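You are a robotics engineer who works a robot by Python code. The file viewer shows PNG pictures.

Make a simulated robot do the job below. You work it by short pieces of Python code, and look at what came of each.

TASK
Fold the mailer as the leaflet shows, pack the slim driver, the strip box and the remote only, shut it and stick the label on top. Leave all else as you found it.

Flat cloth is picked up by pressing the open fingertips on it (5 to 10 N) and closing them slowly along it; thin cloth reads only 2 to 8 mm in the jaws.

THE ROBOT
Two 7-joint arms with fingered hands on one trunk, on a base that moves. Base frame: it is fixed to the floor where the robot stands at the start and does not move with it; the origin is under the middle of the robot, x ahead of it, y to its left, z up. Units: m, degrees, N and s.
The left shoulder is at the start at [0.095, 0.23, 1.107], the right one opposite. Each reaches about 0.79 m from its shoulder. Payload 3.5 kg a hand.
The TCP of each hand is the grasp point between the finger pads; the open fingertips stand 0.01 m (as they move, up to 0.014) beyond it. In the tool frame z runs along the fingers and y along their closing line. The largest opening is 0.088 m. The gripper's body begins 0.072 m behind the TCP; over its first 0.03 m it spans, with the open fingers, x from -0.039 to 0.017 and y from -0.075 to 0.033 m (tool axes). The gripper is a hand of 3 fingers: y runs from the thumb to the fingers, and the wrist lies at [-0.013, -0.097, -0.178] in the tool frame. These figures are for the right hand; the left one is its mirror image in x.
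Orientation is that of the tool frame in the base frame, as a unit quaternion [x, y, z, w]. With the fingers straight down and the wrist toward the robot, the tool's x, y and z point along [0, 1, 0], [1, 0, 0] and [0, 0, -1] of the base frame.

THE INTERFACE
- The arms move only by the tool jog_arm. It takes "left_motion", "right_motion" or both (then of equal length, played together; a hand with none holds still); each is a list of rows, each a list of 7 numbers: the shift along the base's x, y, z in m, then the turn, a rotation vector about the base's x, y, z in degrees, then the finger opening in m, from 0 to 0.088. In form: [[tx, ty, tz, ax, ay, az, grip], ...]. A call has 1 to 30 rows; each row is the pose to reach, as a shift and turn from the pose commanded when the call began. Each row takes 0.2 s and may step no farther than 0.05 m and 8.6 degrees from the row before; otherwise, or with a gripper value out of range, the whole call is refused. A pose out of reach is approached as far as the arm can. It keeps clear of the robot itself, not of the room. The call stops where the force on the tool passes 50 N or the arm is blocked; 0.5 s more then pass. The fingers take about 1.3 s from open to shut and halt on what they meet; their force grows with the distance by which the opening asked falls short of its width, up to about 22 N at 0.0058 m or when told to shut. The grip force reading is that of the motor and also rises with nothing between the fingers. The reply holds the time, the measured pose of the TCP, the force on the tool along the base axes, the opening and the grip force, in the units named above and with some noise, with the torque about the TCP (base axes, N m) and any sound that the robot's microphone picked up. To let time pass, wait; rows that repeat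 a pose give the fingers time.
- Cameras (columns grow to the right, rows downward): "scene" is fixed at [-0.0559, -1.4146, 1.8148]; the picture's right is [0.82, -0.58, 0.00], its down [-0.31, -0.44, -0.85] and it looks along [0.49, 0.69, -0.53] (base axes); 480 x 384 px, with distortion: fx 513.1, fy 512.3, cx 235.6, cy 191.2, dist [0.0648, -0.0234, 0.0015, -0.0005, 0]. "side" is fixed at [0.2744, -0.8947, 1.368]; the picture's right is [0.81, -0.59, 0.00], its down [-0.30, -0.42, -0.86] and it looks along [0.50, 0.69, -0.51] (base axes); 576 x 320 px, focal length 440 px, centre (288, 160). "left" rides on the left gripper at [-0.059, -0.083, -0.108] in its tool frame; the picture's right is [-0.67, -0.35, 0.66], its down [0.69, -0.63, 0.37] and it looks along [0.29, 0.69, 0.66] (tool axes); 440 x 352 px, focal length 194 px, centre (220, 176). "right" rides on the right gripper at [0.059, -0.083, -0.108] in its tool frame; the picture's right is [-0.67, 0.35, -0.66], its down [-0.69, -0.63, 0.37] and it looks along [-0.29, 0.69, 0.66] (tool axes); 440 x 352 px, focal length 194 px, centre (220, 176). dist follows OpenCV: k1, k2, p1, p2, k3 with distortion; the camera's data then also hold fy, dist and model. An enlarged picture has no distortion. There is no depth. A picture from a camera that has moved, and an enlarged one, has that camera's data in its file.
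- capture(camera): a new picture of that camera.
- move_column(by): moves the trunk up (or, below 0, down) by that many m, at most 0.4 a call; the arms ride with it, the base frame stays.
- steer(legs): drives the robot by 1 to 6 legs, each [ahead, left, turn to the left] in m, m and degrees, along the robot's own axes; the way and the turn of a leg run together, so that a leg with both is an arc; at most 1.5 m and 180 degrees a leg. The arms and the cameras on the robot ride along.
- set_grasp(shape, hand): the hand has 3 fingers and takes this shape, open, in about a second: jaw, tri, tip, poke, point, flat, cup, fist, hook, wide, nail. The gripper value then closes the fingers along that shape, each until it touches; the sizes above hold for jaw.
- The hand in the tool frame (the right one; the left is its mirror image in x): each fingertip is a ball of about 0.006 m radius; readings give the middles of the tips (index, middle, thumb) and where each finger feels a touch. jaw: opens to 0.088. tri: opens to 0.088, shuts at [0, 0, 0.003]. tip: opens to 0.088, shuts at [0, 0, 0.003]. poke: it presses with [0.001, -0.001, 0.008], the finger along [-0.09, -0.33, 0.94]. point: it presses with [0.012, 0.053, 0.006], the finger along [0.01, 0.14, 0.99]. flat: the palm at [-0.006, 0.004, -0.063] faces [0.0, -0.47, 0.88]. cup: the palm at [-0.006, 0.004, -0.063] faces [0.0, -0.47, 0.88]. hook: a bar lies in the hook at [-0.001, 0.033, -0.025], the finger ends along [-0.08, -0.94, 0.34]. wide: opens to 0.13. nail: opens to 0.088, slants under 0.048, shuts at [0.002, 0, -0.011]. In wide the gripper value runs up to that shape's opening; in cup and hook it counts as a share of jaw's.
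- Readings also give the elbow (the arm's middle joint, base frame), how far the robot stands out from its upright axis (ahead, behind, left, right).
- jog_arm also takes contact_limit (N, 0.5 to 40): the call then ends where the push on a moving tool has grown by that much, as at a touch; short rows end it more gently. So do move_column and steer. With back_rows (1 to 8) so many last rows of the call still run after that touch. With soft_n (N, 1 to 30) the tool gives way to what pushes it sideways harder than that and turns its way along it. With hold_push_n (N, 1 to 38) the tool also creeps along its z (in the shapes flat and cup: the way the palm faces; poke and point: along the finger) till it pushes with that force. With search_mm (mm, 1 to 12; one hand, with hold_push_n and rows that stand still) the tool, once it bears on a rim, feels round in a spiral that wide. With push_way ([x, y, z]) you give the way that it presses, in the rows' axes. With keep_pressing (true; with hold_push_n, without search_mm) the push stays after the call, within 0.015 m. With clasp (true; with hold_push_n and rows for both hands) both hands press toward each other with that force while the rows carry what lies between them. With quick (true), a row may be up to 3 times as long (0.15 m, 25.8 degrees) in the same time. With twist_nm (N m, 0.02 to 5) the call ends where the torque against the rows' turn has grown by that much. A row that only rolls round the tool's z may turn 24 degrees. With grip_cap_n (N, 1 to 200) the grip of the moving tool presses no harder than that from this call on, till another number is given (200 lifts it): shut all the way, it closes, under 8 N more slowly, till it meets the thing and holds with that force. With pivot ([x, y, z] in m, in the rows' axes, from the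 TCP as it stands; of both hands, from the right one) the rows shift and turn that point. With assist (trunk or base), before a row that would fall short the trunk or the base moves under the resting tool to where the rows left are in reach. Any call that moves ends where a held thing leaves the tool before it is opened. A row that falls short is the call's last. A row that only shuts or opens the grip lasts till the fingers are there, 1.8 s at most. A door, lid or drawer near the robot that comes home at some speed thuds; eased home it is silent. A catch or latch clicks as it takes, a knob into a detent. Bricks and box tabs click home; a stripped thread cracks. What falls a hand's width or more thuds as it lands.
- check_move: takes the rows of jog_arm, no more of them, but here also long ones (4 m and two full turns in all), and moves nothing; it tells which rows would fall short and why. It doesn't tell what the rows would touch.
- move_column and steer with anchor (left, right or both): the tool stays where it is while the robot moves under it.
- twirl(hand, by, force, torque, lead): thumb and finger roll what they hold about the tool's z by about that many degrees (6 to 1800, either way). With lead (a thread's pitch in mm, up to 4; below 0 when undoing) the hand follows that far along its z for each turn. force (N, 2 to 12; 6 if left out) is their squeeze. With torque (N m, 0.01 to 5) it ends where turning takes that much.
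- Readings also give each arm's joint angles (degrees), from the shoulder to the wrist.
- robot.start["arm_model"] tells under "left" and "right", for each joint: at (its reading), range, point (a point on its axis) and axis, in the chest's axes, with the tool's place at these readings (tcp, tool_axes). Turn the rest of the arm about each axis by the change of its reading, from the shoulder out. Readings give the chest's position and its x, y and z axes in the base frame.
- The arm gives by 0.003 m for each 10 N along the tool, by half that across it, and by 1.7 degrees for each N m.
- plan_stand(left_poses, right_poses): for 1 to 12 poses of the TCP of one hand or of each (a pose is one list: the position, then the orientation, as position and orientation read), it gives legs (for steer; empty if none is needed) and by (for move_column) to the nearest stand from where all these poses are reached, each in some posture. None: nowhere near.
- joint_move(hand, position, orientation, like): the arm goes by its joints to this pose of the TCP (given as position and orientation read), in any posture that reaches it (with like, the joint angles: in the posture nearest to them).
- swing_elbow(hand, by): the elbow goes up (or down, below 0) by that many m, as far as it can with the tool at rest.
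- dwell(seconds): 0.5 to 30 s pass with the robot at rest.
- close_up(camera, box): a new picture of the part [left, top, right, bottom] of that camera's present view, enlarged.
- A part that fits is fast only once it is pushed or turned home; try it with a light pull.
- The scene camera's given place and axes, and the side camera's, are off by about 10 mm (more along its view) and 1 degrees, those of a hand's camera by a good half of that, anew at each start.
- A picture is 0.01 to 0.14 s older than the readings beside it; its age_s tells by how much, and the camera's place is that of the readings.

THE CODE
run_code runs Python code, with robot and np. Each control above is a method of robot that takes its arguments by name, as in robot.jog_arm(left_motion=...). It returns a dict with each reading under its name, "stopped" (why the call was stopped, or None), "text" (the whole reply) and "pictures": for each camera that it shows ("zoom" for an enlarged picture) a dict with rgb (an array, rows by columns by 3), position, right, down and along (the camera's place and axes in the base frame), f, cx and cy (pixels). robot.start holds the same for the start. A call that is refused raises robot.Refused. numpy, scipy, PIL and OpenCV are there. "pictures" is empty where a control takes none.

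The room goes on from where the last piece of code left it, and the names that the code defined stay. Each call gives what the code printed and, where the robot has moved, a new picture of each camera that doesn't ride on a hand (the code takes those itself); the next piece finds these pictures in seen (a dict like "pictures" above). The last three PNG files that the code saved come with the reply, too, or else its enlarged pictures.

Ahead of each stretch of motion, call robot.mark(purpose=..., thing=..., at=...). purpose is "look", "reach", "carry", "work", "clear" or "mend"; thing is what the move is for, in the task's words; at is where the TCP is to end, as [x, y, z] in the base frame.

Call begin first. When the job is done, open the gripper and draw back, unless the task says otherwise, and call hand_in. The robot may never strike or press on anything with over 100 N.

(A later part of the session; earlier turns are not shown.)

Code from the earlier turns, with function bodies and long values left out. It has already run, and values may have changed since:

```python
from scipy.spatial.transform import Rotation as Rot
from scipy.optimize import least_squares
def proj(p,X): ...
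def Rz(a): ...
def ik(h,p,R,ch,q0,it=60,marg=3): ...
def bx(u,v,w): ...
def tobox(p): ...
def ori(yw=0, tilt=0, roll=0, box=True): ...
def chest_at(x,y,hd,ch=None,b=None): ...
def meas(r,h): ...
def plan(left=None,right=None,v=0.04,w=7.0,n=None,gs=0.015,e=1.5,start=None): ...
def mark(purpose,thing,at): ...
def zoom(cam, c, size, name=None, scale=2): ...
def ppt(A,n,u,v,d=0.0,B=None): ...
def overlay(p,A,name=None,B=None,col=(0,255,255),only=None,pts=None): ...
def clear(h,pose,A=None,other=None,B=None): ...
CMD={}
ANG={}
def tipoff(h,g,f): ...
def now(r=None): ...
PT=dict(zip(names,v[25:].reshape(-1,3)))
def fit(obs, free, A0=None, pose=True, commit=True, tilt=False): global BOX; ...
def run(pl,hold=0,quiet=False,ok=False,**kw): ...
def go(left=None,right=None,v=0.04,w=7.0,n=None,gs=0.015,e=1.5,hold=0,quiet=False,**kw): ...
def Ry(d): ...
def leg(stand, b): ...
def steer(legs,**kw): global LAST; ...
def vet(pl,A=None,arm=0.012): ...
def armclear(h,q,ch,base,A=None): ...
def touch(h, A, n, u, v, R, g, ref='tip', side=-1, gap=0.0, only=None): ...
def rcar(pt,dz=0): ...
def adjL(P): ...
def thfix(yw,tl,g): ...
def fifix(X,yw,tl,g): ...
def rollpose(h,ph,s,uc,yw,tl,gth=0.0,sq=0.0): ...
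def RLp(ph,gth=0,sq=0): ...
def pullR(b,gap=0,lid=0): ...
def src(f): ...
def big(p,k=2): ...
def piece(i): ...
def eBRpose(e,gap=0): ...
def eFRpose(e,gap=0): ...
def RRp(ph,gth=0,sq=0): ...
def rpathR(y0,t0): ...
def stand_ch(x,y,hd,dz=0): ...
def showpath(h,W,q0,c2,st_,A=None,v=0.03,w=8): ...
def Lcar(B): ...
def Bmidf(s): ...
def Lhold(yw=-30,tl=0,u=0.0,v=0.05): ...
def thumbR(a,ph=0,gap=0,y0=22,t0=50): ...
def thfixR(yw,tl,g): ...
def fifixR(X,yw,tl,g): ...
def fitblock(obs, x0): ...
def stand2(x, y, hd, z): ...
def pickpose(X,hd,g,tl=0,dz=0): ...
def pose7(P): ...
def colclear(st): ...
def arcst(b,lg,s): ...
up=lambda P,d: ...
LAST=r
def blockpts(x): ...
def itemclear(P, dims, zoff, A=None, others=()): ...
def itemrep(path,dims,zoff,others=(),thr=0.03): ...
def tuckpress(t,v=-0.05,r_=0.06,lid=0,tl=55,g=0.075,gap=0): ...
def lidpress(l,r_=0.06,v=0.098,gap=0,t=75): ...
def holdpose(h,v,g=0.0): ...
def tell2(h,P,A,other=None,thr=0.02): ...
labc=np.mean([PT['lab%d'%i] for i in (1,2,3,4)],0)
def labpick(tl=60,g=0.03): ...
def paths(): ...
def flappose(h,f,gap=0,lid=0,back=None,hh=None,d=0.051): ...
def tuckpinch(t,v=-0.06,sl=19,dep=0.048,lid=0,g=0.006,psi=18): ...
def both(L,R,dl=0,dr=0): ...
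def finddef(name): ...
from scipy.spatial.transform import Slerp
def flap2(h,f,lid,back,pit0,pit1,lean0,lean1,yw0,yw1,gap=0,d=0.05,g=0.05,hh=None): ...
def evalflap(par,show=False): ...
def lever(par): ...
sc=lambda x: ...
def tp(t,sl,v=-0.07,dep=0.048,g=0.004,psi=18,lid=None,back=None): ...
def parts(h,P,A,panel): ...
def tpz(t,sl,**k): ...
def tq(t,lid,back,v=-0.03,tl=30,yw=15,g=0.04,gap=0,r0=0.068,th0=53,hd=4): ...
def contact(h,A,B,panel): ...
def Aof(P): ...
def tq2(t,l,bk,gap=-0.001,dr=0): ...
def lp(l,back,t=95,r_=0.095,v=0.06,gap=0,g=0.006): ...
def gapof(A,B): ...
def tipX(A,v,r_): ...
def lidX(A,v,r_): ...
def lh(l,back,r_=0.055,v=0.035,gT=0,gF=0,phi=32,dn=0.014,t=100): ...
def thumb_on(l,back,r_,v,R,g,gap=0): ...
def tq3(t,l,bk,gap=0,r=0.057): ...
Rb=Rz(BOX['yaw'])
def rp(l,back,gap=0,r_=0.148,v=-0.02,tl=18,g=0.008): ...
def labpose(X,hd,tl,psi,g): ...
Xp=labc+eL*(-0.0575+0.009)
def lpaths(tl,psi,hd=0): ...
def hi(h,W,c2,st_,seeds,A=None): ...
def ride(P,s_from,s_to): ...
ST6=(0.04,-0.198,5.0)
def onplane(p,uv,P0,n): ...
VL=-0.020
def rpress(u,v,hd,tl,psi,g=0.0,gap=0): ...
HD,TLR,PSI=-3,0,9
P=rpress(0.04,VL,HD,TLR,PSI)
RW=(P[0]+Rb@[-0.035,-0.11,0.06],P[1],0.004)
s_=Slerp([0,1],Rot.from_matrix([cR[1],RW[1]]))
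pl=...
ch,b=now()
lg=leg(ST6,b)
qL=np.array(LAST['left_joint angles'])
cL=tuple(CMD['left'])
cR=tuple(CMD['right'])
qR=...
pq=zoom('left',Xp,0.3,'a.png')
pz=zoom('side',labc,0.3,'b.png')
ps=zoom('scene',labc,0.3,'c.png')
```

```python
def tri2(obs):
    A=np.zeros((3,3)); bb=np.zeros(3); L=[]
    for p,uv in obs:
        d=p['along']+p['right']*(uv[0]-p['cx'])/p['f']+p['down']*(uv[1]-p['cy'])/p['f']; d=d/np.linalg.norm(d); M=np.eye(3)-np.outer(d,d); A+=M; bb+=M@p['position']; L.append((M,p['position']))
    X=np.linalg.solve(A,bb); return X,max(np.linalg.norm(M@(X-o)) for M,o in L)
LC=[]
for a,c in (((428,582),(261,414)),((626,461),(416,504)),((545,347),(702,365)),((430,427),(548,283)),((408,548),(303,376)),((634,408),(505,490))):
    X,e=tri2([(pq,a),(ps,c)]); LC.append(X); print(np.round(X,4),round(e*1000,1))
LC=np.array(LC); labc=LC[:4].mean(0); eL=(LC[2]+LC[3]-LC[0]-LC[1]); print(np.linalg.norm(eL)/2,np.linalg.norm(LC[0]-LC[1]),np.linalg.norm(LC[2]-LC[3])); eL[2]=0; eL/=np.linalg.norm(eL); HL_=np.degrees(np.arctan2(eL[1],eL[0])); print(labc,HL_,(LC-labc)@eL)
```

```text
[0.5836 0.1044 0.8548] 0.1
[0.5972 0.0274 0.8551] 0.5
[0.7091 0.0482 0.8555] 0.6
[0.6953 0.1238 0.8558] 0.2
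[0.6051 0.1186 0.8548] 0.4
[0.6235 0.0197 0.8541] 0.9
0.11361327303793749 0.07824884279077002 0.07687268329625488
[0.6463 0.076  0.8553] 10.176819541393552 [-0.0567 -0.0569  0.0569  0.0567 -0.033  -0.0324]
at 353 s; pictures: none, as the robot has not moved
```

```python
TL=62; ch,b=now()
Rk=ori(HL_,TL,box=False)@Ry(-3)
Xm=labc+eL*(-0.0568+0.0135)           # middle of the pinch on the label
tmid=(tipoff('left',0,'th')*2+tipoff('left',0,'ix')+tipoff('left',0,'mi'))/4
PK=(Xm-Rk@tmid,Rk,0.028)
cL=tuple(CMD['left']); s_=Slerp([0,1],Rot.from_matrix([cL[1],Rk]))
WL=[(PK[0]-eL*0.04+[0,0,0.035],s_(0.8).as_matrix(),0.028),(PK[0]-eL*0.028+[0,0,0.002],Rk,0.028),(PK[0]-eL*0.001,Rk,0.028)]
pl=plan(left=WL,v=0.017,w=5)
vet(pl,ANG)
mark('reach','label',PK[0])
r=run(pl,hold=1)
p_,R_=meas(r,'left'); print('pinch middle rel. to target (e,lat,up)',np.round(((p_+R_@tmid)-Xm)@np.array([eL,np.cross([0,0,1],eL),[0,0,1]]).T*1000,1))
pq=zoom('left',Xm,0.16); overlay(pq,ANG,'a.png',only=['base'],pts=list(LC)+[Xm])
ps=zoom('scene',Xm,0.2,'c.png')
```

```text
left 8 rows: label 9mm(mi,row7)
left err 0.000 jm 16 jump 9 table 27 wallL 46 q0 [47, 63, -60, 128, 0, -90, 124] qN [44, 53, -69, 104, -31, -84, 140]
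every row is in reach
t=354.9 stopped=None
 L box=[-0.1269  0.3231  0.076 ] err=[-1.7  1.1 -1.2] ang=0.2 F=[-0.6  0.8  0. ] M=[0.0, -0.01, 0.0] w=0.029 gf=0.0 q=[43, 53, -69, 105, -31, -84, 140]
 R box=[ 0.0022 -0.1281  0.1587] err=[-1.2 -0.9  0. ] ang=0.0 F=[-1.1  0.4 -0.6] M=[0.0, -0.01, -0.02] w=0.0077 gf=0.2 q=[97, 62, -93, 79, 91, -52, 72]
 | left joints allow a turn about the tool's z of: [140.0, -110.0] | stops so far: 1
pinch middle rel. to target (e,lat,up) [-2.5  1.4 -1.2]
at 355 s; pictures: scene, side, a.png, c.png
```

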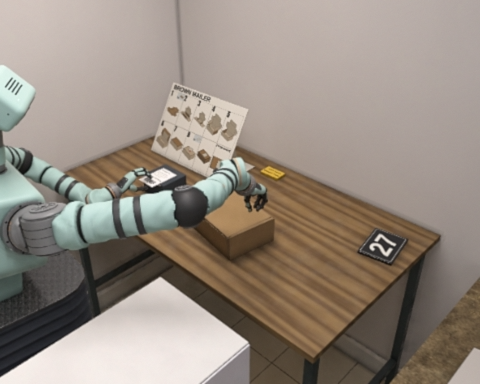

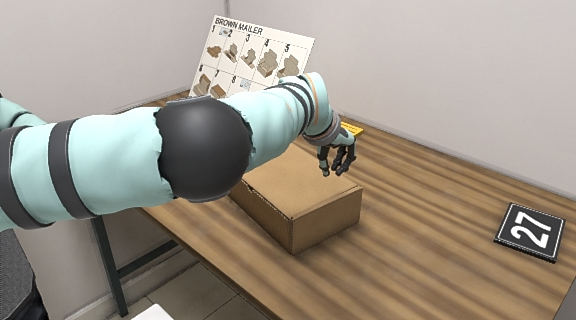

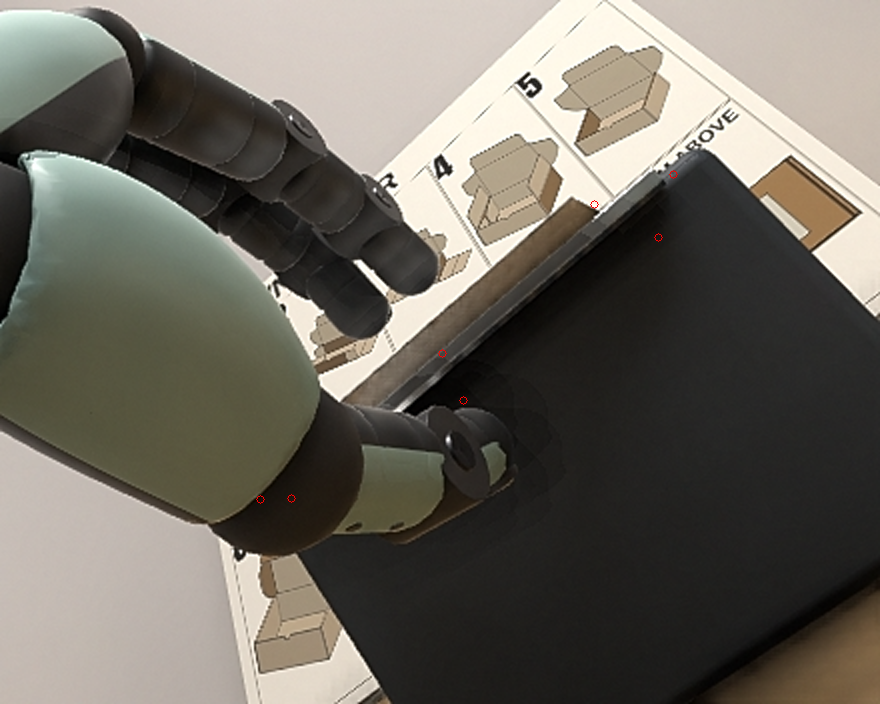

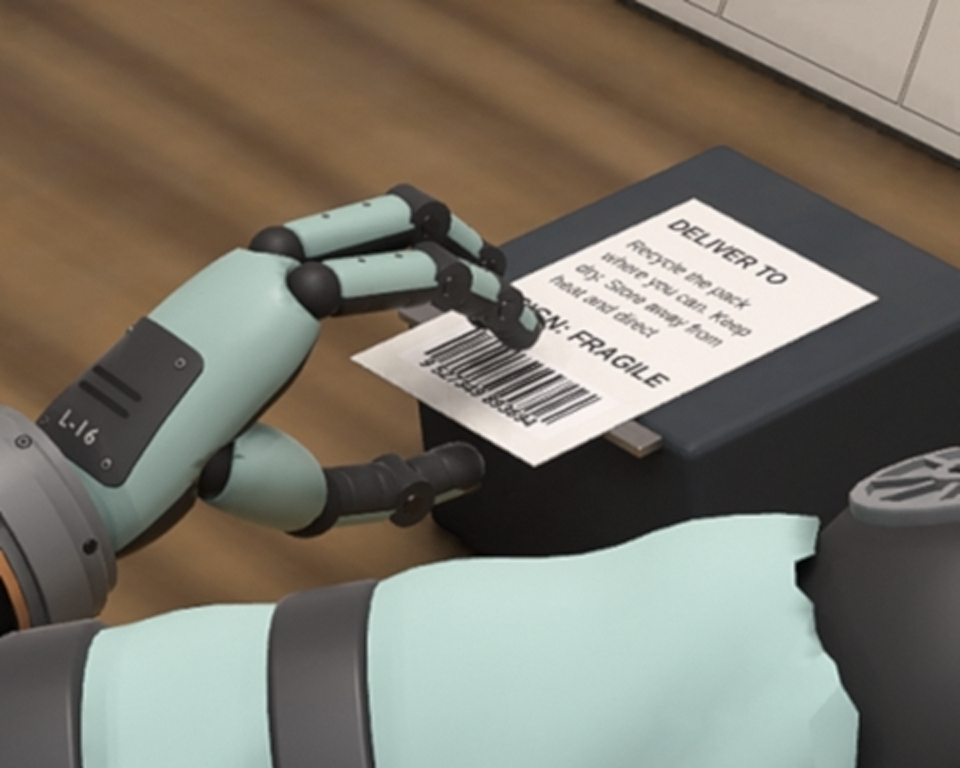

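```python
cL=tuple(CMD['left']); Pg=cL[0]+eL*0.004+[0,0,0.002]
r=run({'left':[(Pg,Rk,0.016),(Pg,Rk,0.0),(Pg,Rk,0.0)]},grip_cap_n=10)
print(r['left_fingertips'])
pq=zoom('left',Xm,0.16,'a.png')
ps=zoom('scene',labc,0.22,'c.png')
```

```text
t=356.6 stopped=None
 L box=[-0.1221  0.3248  0.0783] err=[-0.9  2.2 -0.9] ang=0.2 F=[ 0.9 -0.1  2. ] M=[0.0, -0.14, 0.01] w=0.0 gf=10.4 q=[44, 53, -69, 104, -31, -84, 140]
 R box=[ 0.0023 -0.1283  0.1585] err=[-1.1 -1.1 -0.2] ang=0.0 F=[-0.6 -0.6 -0.3] M=[-0.01, -0.03, 0.0] w=0.0077 gf=0.2 q=[97, 62, -93, 79, 91, -51, 72]
 | left_mean force: [0.3, 0.15, 1.72] | left_touch: [[-0.0049, -0.0005, 0.0053], [0.0117, 0.0023, 0.0077], [-0.0007, -0.0085, -0.0081]] | right_mean force: [0.3, 0.16, 0.01] | left joints allow a turn about the tool's z of: [140.0, -110.0] | stops so far: 1
[[-0.0049, 0.0028, 0.0043], [0.0106, 0.004, 0.0039], [-0.0002, -0.008, 0.0014]]
at 357 s; pictures: scene, side, a.png, c.png
```

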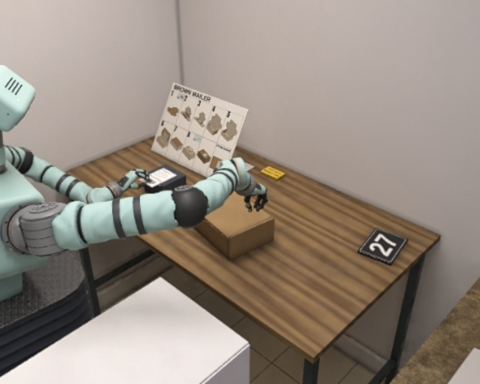

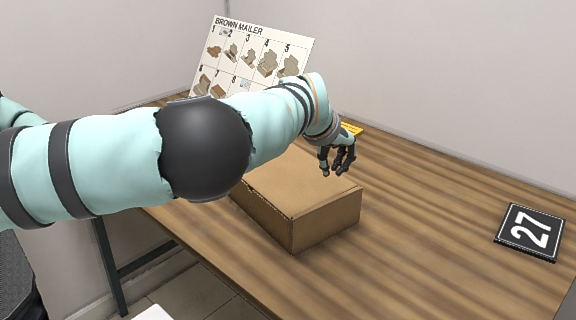

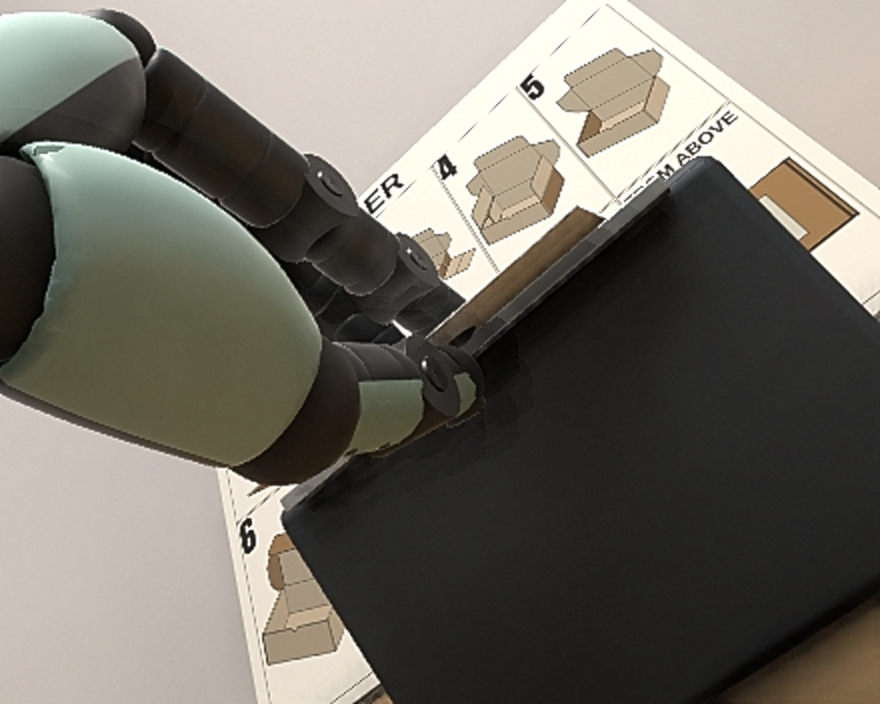

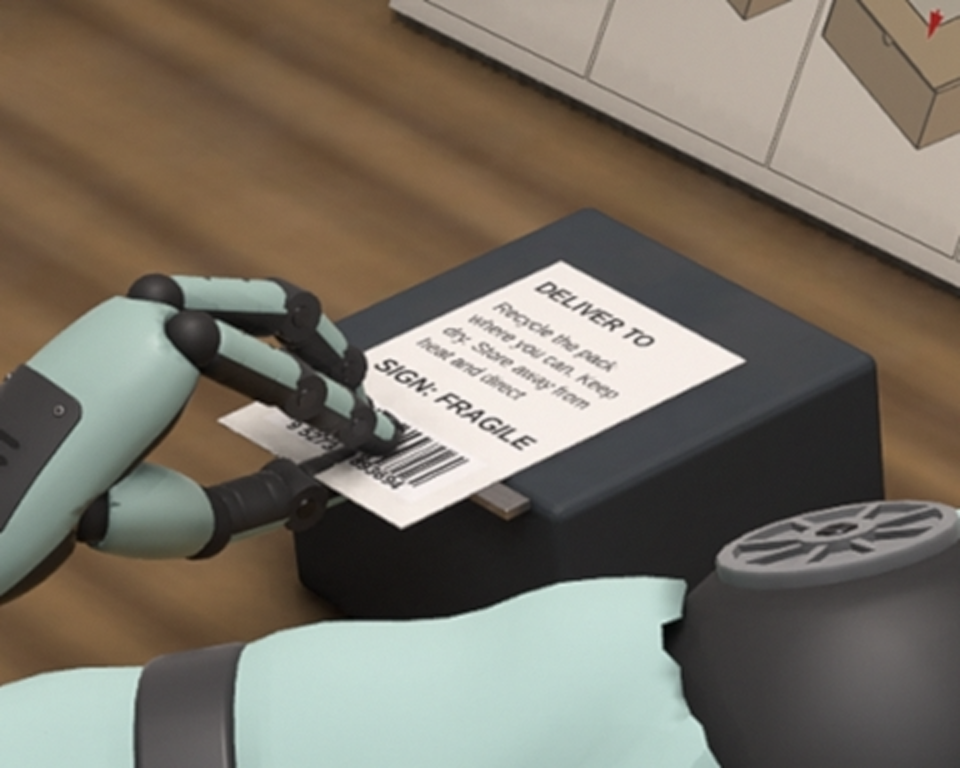

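```python
cL=tuple(CMD['left']); P1=(cL[0]-eL*0.008+[0,0,0.028],Rk,0.0)
mark('carry','label',bx(-0.045,VL,0.12))
r=go(left=[P1],n=6,e=1.0,contact_limit=10,ok=True)
print(r['left_fingertips'],r.get('heard'))
pq=zoom('left',Xm+[0.03,0,0.01],0.25,'a.png')
ps=zoom('scene',labc,0.25,'c.png')
```

```text
t=358.2 stopped=None
 L box=[-0.1297  0.3234  0.1061] err=[-0.6  2.1 -1.1] ang=0.2 F=[-0.4 -0.5 -0.3] M=[0.0, 0.01, -0.01] w=0.0008 gf=10.3 q=[45, 56, -68, 111, -27, -85, 137]
 R box=[ 0.0022 -0.1281  0.1588] err=[-1.2 -0.9  0.1] ang=0.0 F=[ 0.5 -0.1  1. ] M=[0.01, -0.03, -0.01] w=0.0077 gf=0.1 q=[97, 62, -93, 79, 91, -52, 72]
 | left_touch: [[-0.0049, -0.0017, 0.0043], [0.0104, -0.0015, 0.0022], [-0.0003, -0.0029, 0.0002]] | left joints allow a turn about the tool's z of: [140.0, -120.0] | stops so far: 1
[[-0.0048, 0.0022, 0.0027], [0.0092, 0.0015, 0.0019], [0.0, -0.0063, 0.001]] None
at 358 s; pictures: scene, side, a.png, c.png
```

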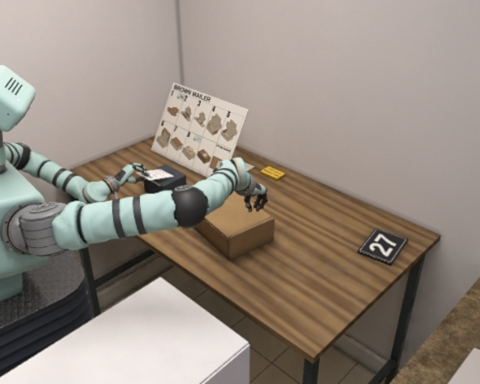

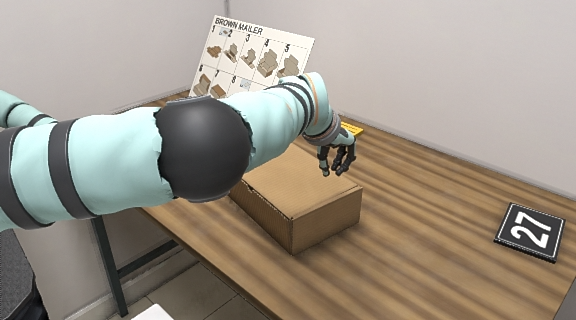

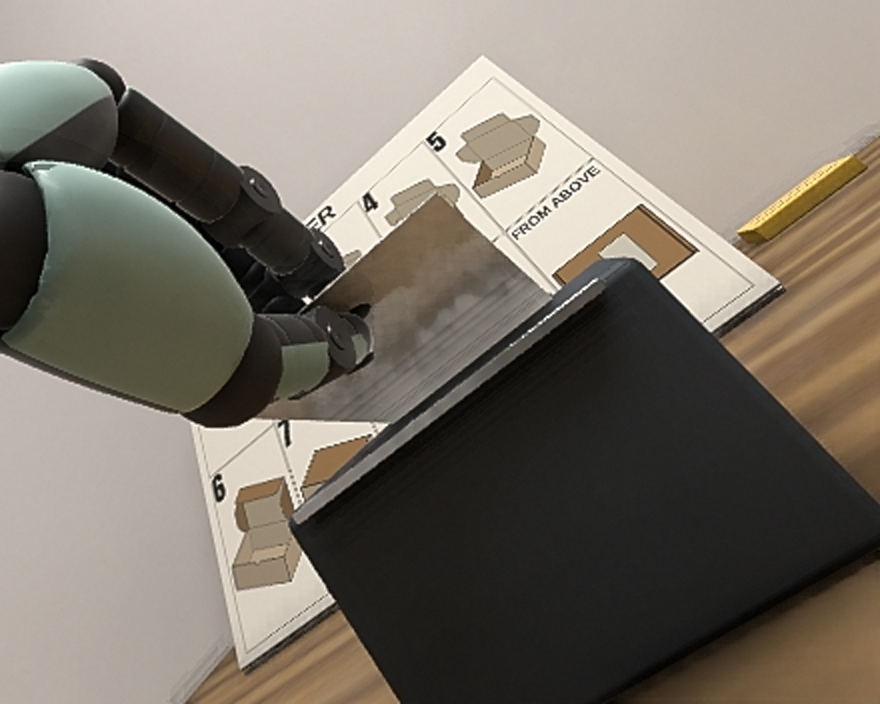

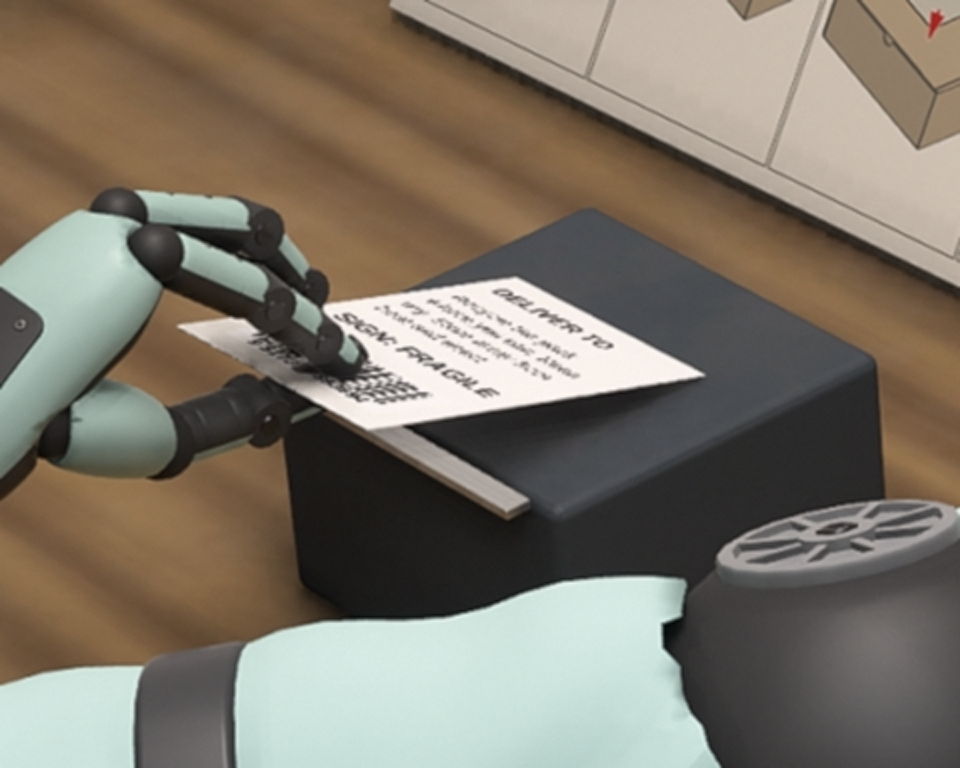

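```python
ch,b=now(); cL=tuple(CMD['left'])
Rp1=ori(0,TL)@Ry(-3)
PH=(bx(-0.045,VL,0.158),Rp1,0.0); s_=Slerp([0,1],Rot.from_matrix([cL[1],Rp1]))
WL=[(cL[0]+[0.004,-0.008,0.04],cL[1],0.0),(bx(-0.10,0.22,0.175),s_(0.3).as_matrix(),0.0),(bx(-0.06,0.07,0.175),s_(0.8).as_matrix(),0.0),PH]
pl=plan(left=WL,v=0.034,w=5)
vet(pl,ANG)
r=run(pl,hold=1)
Xc=PH[0]+Rb@[0.045,0,-0.015]
pq=zoom('left',Xc,0.3,'a.png'); pp=zoom('right',Xc,0.4,'b.png'); ps=zoom('scene',Xc,0.33,'c.png')
```

```text
left 13 rows: 
left err 0.000 jm 27 jump 8 table 74 wallL 66 chest 79 mailer 79 q0 [46, 57, -66, 113, -24, -85, 134] qN [73, 4, -72, 65, -18, -82, 126]
every row is in reach
t=362.1 stopped=None
 L box=[-0.0445 -0.0198  0.157 ] err=[ 0.5  0.2 -1. ] ang=0.1 F=[-0.2 -0.9  0.4] M=[0.01, -0.01, 0.0] w=0.0 gf=10.1 q=[72, 4, -71, 67, -19, -82, 125]
 R box=[ 0.001  -0.1283  0.1574] err=[-2.4 -1.1 -1.3] ang=0.0 F=[-0.2  0.7 -0.4] M=[0.0, 0.02, 0.0] w=0.0077 gf=0.0 q=[97, 62, -93, 79, 91, -52, 72]
 | left_touch: [[-0.0054, -0.0026, 0.0013], [0.0095, -0.001, 0.0013], [-0.0002, -0.0022, 0.0021]] | left joints allow a turn about the tool's z of: [130.0, -40.0] | stops so far: 1
at 362 s; pictures: scene, side, a.png, b.png, c.png
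```

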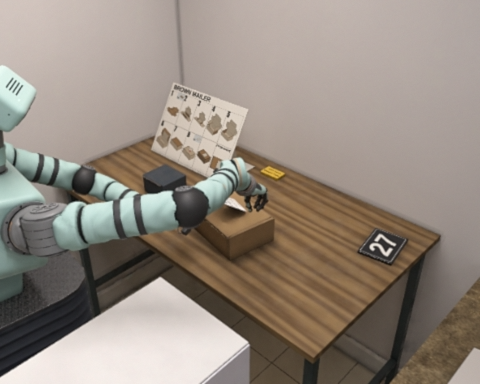

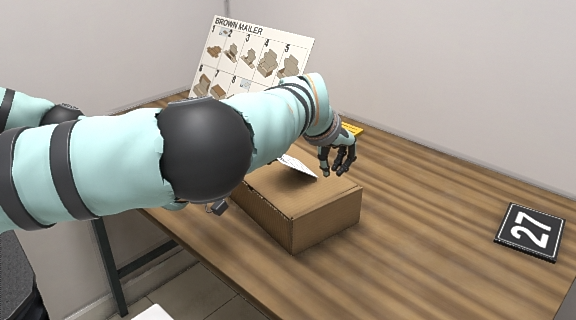

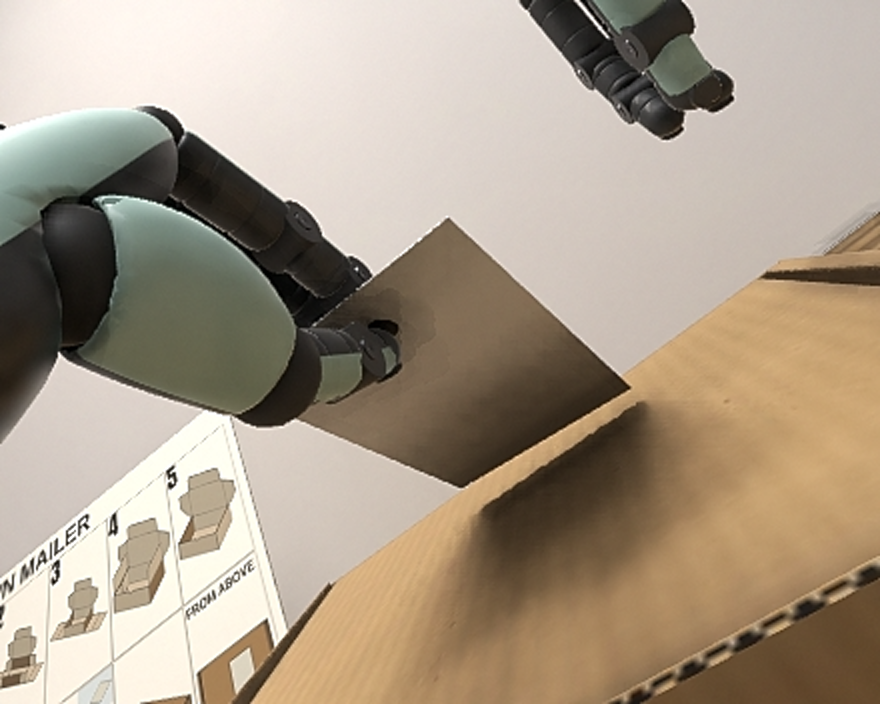

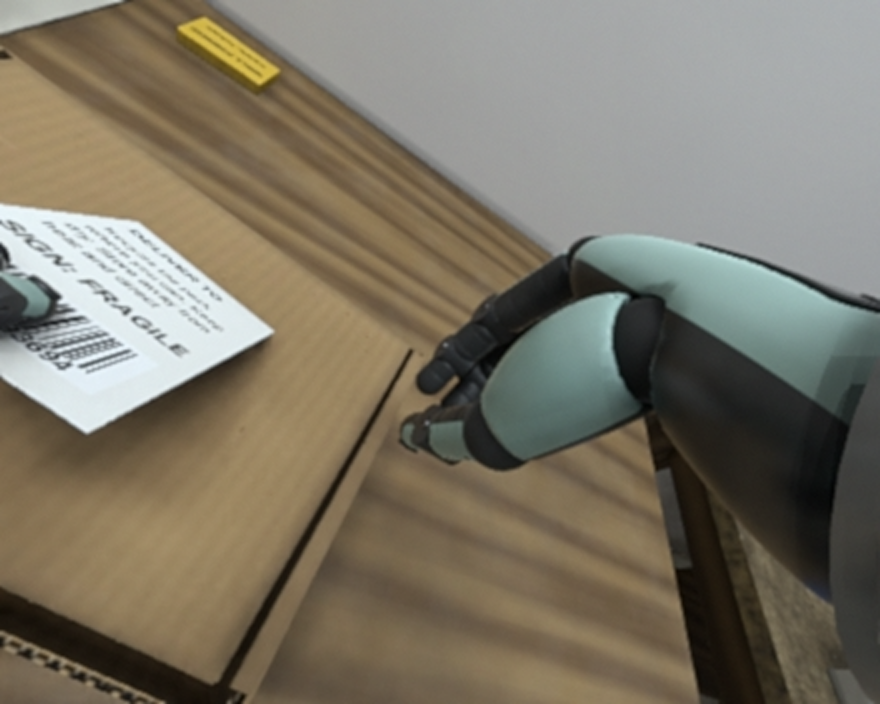

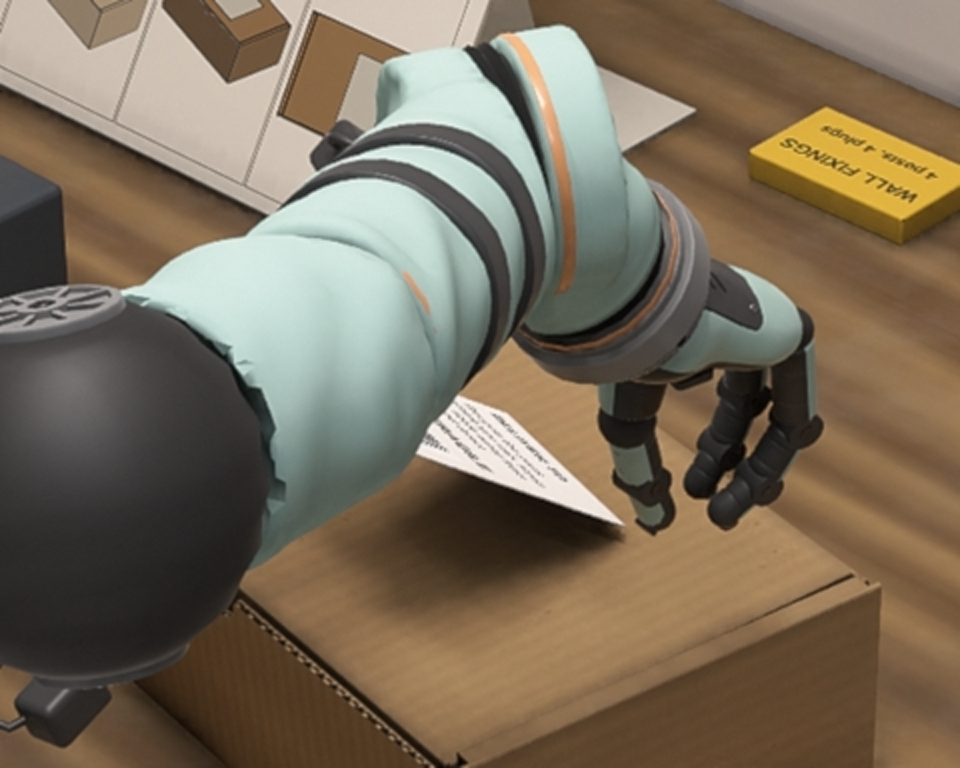

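```python
pz=zoom('side',bx(0,-0.01,0.07),0.42,'a.png'); ps2=zoom('scene',bx(0,-0.01,0.06),0.4,'b.png'); pq2=zoom('left',bx(0,-0.01,0.09),2.0,'c.png')
```

```text
at 362 s; pictures: a.png, b.png, c.png
```

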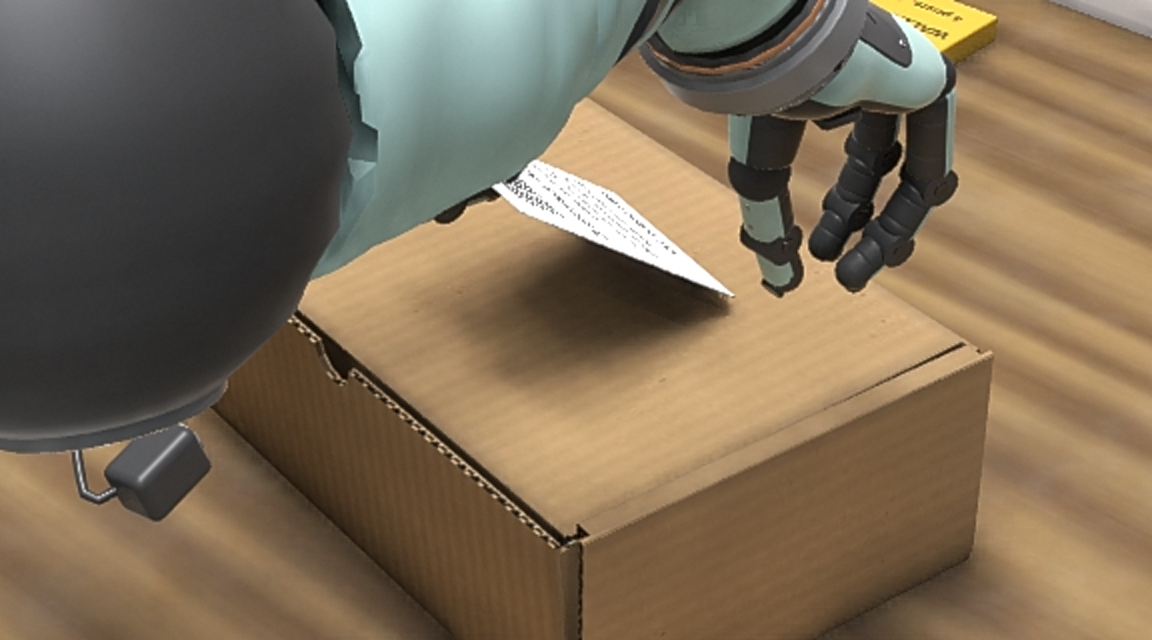

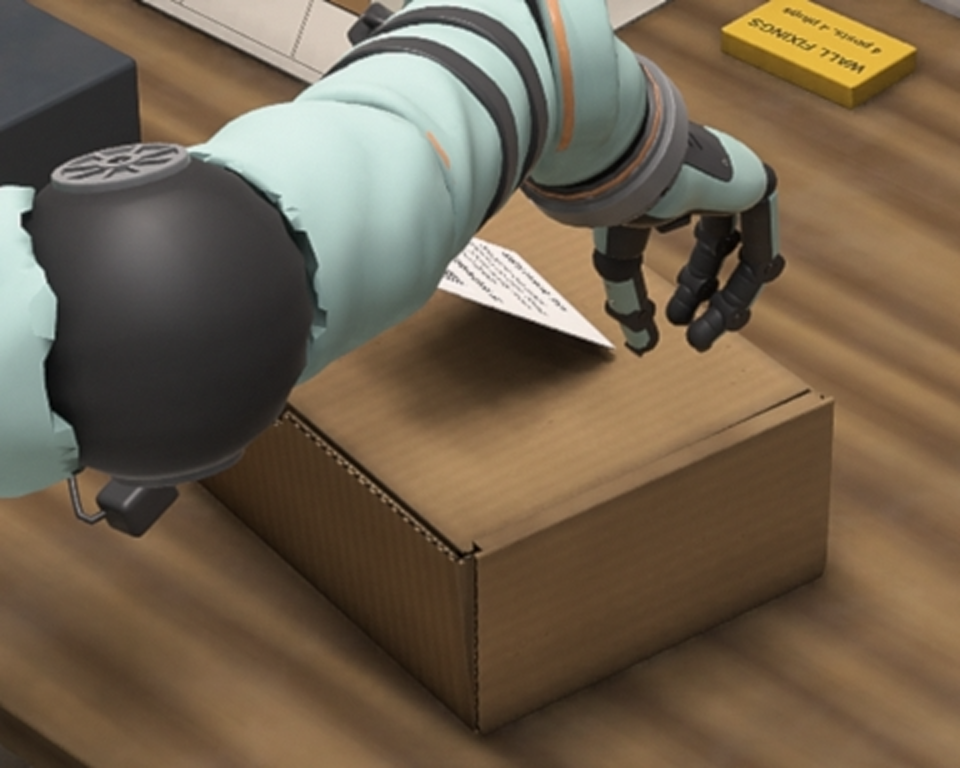

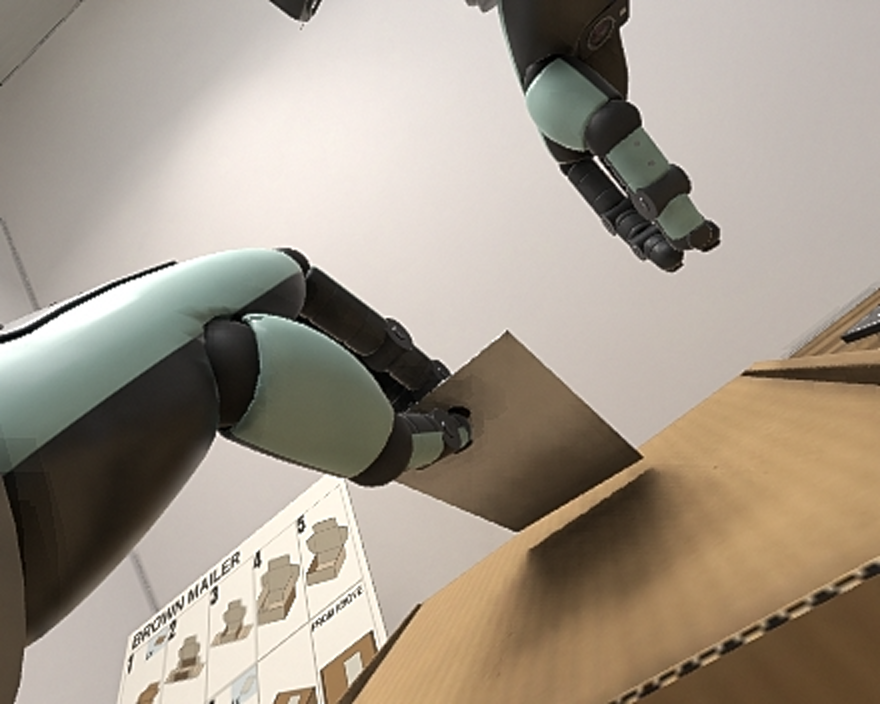

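```python
obs=[(pz,'oR',0.0885,-0.2225,0,(991,358)),(pz,'oR',0.0885,-0.134,-0.0015,(972,556)),(pz,'lid',0.176,-0.1225,-0.0015,(963,344)),(pz,'oR',-0.0885,-0.2225,0,(585,545)),(pz,'front',-0.176,-0.131,0,(562,547)),(pz,'front',-0.176,-0.0125,0,(354,372)),(pz,'front',-0.176,0.0125,0,(316,338)),
(ps2,'oR',0.0885,-0.2225,0,(833,402)),(ps2,'oR',0.0885,-0.134,-0.0015,(823,575)),(ps2,'oR',-0.0885,-0.134,-0.0015,(482,734)),(ps2,'oR',-0.0885,-0.2225,0,(481,556)),(ps2,'lid',0.176,-0.1225,-0.0015,(810,391)),(ps2,'front',-0.176,-0.131,0,(463,560)),
(pp,'lid',0.176,-0.1225,-0.0015,(410,350)),(pp,'lid',0.346,-0.1225,-0.0015,(221,683)),(pq2,'lid',0.176,-0.1225,-0.0015,(743,375)),(pq2,'lid',0.176,0.1225,-0.0015,(421,605))]
A_,B_=fit(obs,['back','lid','front'],A0=ANG,commit=False)
BOX=B_; Rb=Rz(BOX['yaw']); ANG.update(A_)
print('lid top at u=-0.057,0,0.057',[np.round(tobox(ppt(ANG,'lid',0.1751+r_,VL,-0.0015)),4) for r_ in (0.0285,0.0855,0.1425)])
LP={'nr':(-0.0575,-0.0385),'fr':(0.0575,-0.0385),'fl':(0.0575,0.0385),'nl':(-0.0575,0.0385)}
def labfit(lo,x0):
    def pts(x): R=Rb@Rot.from_euler('ZYX',x[3:6],degrees=True).as_matrix(); return {k:bx(*x[:3])+R@[a,c,0] for k,(a,c) in LP.items()}
    def rs(x):
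        P=pts(x); return np.concatenate([(proj(p,P[k])[0]-uv)*((P[k]-p['position'])@p['along'])/p['f']*1000 for p,k,uv in lo])
    s=least_squares(rs,x0,x_scale=[0.001]*3+[1]*3,loss='soft_l1'); P=pts(s.x)
    print('centre',s.x[:3].round(4),'yaw,pitch,roll',s.x[3:].round(1),'res',np.linalg.norm(s.fun.reshape(-1,2),axis=1).round(1)); print({k:tobox(v).round(4).tolist() for k,v in P.items()}); return s.x,P
lo=[(pq,'nr',(449,217)),(pq,'fr',(631,388)),(pq,'fl',(463,488)),(pp,'nr',(86,434)),(pp,'fr',(273,333)),(pp,'fl',(136,221)),(ps,'fr',(625,527)),(ps,'fl',(502,411)),(pz,'fr',(735,297)),(pz,'fl',(612,191)),(pz,'nr',(522,213))]
xl,PLb=labfit(lo,[0,-0.02,0.13,0,30,0])
overlay(pz,ANG,'a.png',only=['lid','front','oR'],pts=list(PLb.values()))
p_,R_=meas(LAST,'left'); Rl_=Rb@Rot.from_euler('ZYX',xl[3:6],degrees=True).as_matrix()
for t in LAST['left_touch']: print(np.round((p_+R_@np.array(t)-bx(*xl[:3]))@Rl_,4))
```

```text
O [ 0.7253 -0.2547  0.78  ] yaw 1.0 {'back': np.float64(92.4), 'lid': np.float64(93.9), 'front': np.float64(85.8)} tilt  res mm [1.5 0.8 2.3 0.6 0.8 1.2 1.5 1.3 1.8 2.3 1.6 2.5 0.5 0.7 1.6 1.9 2.8]
lid top at u=-0.057,0,0.057 [array([ 0.0548, -0.02  ,  0.0878]), array([-0.0018, -0.02  ,  0.0815]), array([-0.0585, -0.02  ,  0.0752])]
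centre [-0.0072 -0.0183  0.1305] yaw,pitch,roll [-0.4 36.7  5.2] res [0.1 1.  1.1 0.8 0.8 0.2 0.5 1.  0.5 0.2 1.1]
{'nr': [-0.0556, -0.0563, 0.162], 'fr': [0.0366, -0.0569, 0.0933], 'fl': [0.0413, 0.0197, 0.099], 'nl': [-0.051, 0.0203, 0.1677]}
[-0.041  -0.0058 -0.0004]
[-0.0405  0.0091 -0.0001]
[-0.04   -0.0006 -0.0003]
at 362 s; pictures: a.png
```

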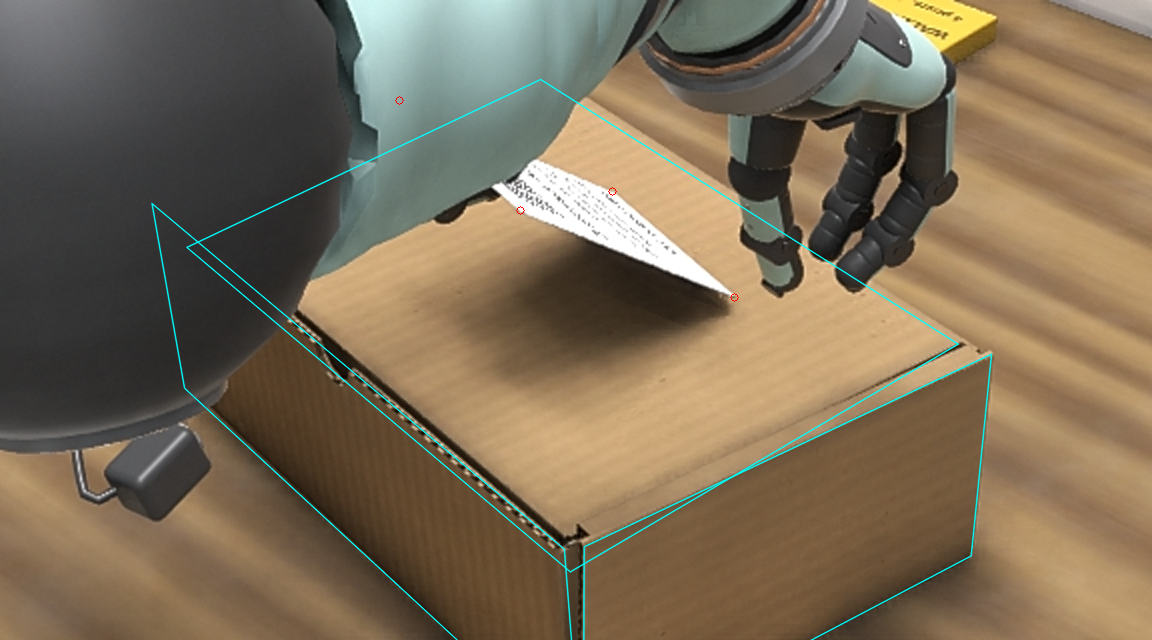

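```python
ANG.update(back=92.0,lid=90.0)
p_,R_=meas(LAST,'left'); cL=tuple(CMD['left']); errL=p_-cL[0]
Cl=bx(*xl[:3])
Rwant=Rb@Rot.from_euler('ZYX',[0,xl[4],0],degrees=True).as_matrix(); dRot=Rwant@Rl_.T
Rh=dRot@cL[1]; pin=R_.T@(Cl+Rl_@[-0.0405,0,0]-p_); print('pinch in tool',pin.round(4))
FE=ppt(ANG,'lid',0.1751+0.027,VL,-0.0018); FE=bx(0.0565,VL,tobox(FE)[2]); print(tobox(FE))
def arc(phi,dz=0): return (FE+Rb@[-0.098*np.cos(np.radians(phi)),0,0.098*np.sin(np.radians(phi))+dz]-Rh@pin-errL,Rh,0.0)
for phi in (14,12,10,9): P=arc(phi); print(phi,end=''); tell2('left',(P[0]+errL,P[1],0),ANG,None,0.012)
Pr=rpress(0.046,VL,HD,TLR,PSI,g=0.008); print(touch.last,tobox(Pr[0]))
PHr=(Pr[0]+[0,0,0.012],Pr[1],0.008)
Lr=plan(left=[arc(xl[4],0.003),arc(xl[4]-3,0.0),arc(26),arc(18),arc(11)],v=0.011,w=3)['left']
Rr=plan(right=[(PHr[0]+Rb@[-0.008,-0.03,0.025],Pr[1],0.008),PHr],v=0.02)['right']
print(len(Lr),len(Rr))
pl=both(Lr,Rr,dr=max(0,len(Lr)-len(Rr)+1))
vet(pl,ANG)
```

```text
pinch in tool [ 0.0004 -0.0017  0.0016]
[ 0.0565 -0.02    0.0904]
14   [-0.039 -0.02   0.116] {}
12   [-0.04  -0.02   0.113] {'front': (10, 'th'), 'lid': (12, 'th')}
10   [-0.041 -0.02   0.11 ] {'front': (7, 'th'), 'lid': (8, 'th'), 'tuck': (11, 'th')}
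9   [-0.041 -0.02   0.108] {'front': (5, 'th'), 'lid': (7, 'th'), 'tuck': (10, 'th')}
('mi', array([ 0.205, -0.029]), np.float64(0.0092)) [ 0.0442 -0.0205  0.1003]
7 7
left 8 rows: front 9mm(th,row6), lid 11mm(th,row6)
right 8 rows: lid 12mm(mi,row7)
left err 0.000 jm 20 jump 6 table 52 chest 62 mailer 55 q0 [73, 2, -70, 61, -20, -80, 127] qN [70, -3, -72, 52, -25, -82, 136]
right err 0.000 jm 54 jump 4  q0 [97, 61, -93, 77, 92, -51, 71] qN [95, 39, -93, 56, 90, -50, 72]
every row is in reach
at 362 s; pictures: scene, side
```

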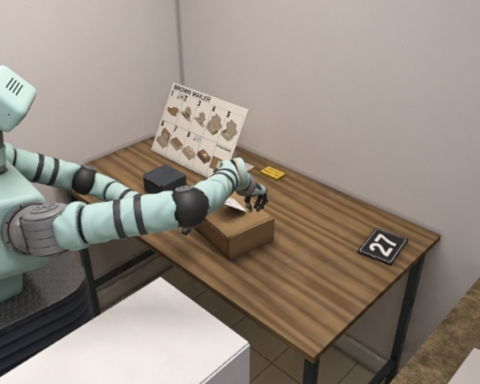

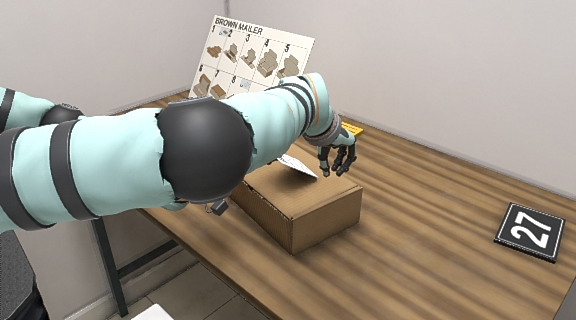

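```python
pl=plan(left=[arc(xl[4],0.005)],n=4)
r=run(pl,hold=1)
Xc=bx(0.01,VL,0.11)
pq=zoom('left',Xc,0.3,'a.png'); pp=zoom('right',Xc,0.4,'b.png'); pz=zoom('side',Xc,0.33,'c.png')
p_,R2_=meas(LAST,'left'); T=lambda X:p_+R2_@(R_.T@(X-(cL[0]+errL)))
PLn={k:T(v) for k,v in PLb.items()}
for p in (pq,pp,pz): print({k:np.round(proj(p,v)[0]).astype(int).tolist() for k,v in PLn.items()})
print({k:tobox(v).round(4).tolist() for k,v in PLn.items()})
```

```text
t=363.4 stopped=None
 L box=[-0.0233 -0.0193  0.1553] err=[-0.1  1.1 -1.9] ang=0.3 F=[-0.3  0.1  0.6] M=[-0.04, 0.04, 0.0] w=0.0 gf=9.7 q=[74, 0, -69, 57, -20, -82, 131]
 R box=[ 0.0045 -0.1271  0.1574] err=[-2.4 -1.1 -1.3] ang=0.0 F=[0.6 0.7 0.3] M=[-0.01, -0.01, -0.01] w=0.0077 gf=0.1 q=[97, 62, -93, 79, 91, -52, 72]
 | left_touch: [[-0.0049, -0.0014, 0.0017], [0.0095, -0.001, 0.0024], [-0.0001, -0.0015, 0.0008]] | left joints allow a turn about the tool's z of: [130.0, -30.0] | stops so far: 1
{'nr': [443, 263], 'fr': [604, 415], 'fl': [450, 505], 'nl': [246, 418]}
{'nr': [167, 374], 'fr': [297, 309], 'fl': [161, 215], 'nl': [-187, 162]}
{'nr': [530, 266], 'fr': [783, 374], 'fl': [617, 265], 'nl': [363, 154]}
{'nr': [-0.0361, -0.0577, 0.1631], 'fr': [0.0559, -0.0571, 0.0941], 'fl': [0.0555, 0.0199, 0.0943], 'nl': [-0.0365, 0.0193, 0.1632]}
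at 363 s; pictures: scene, side, a.png, b.png, c.png
```

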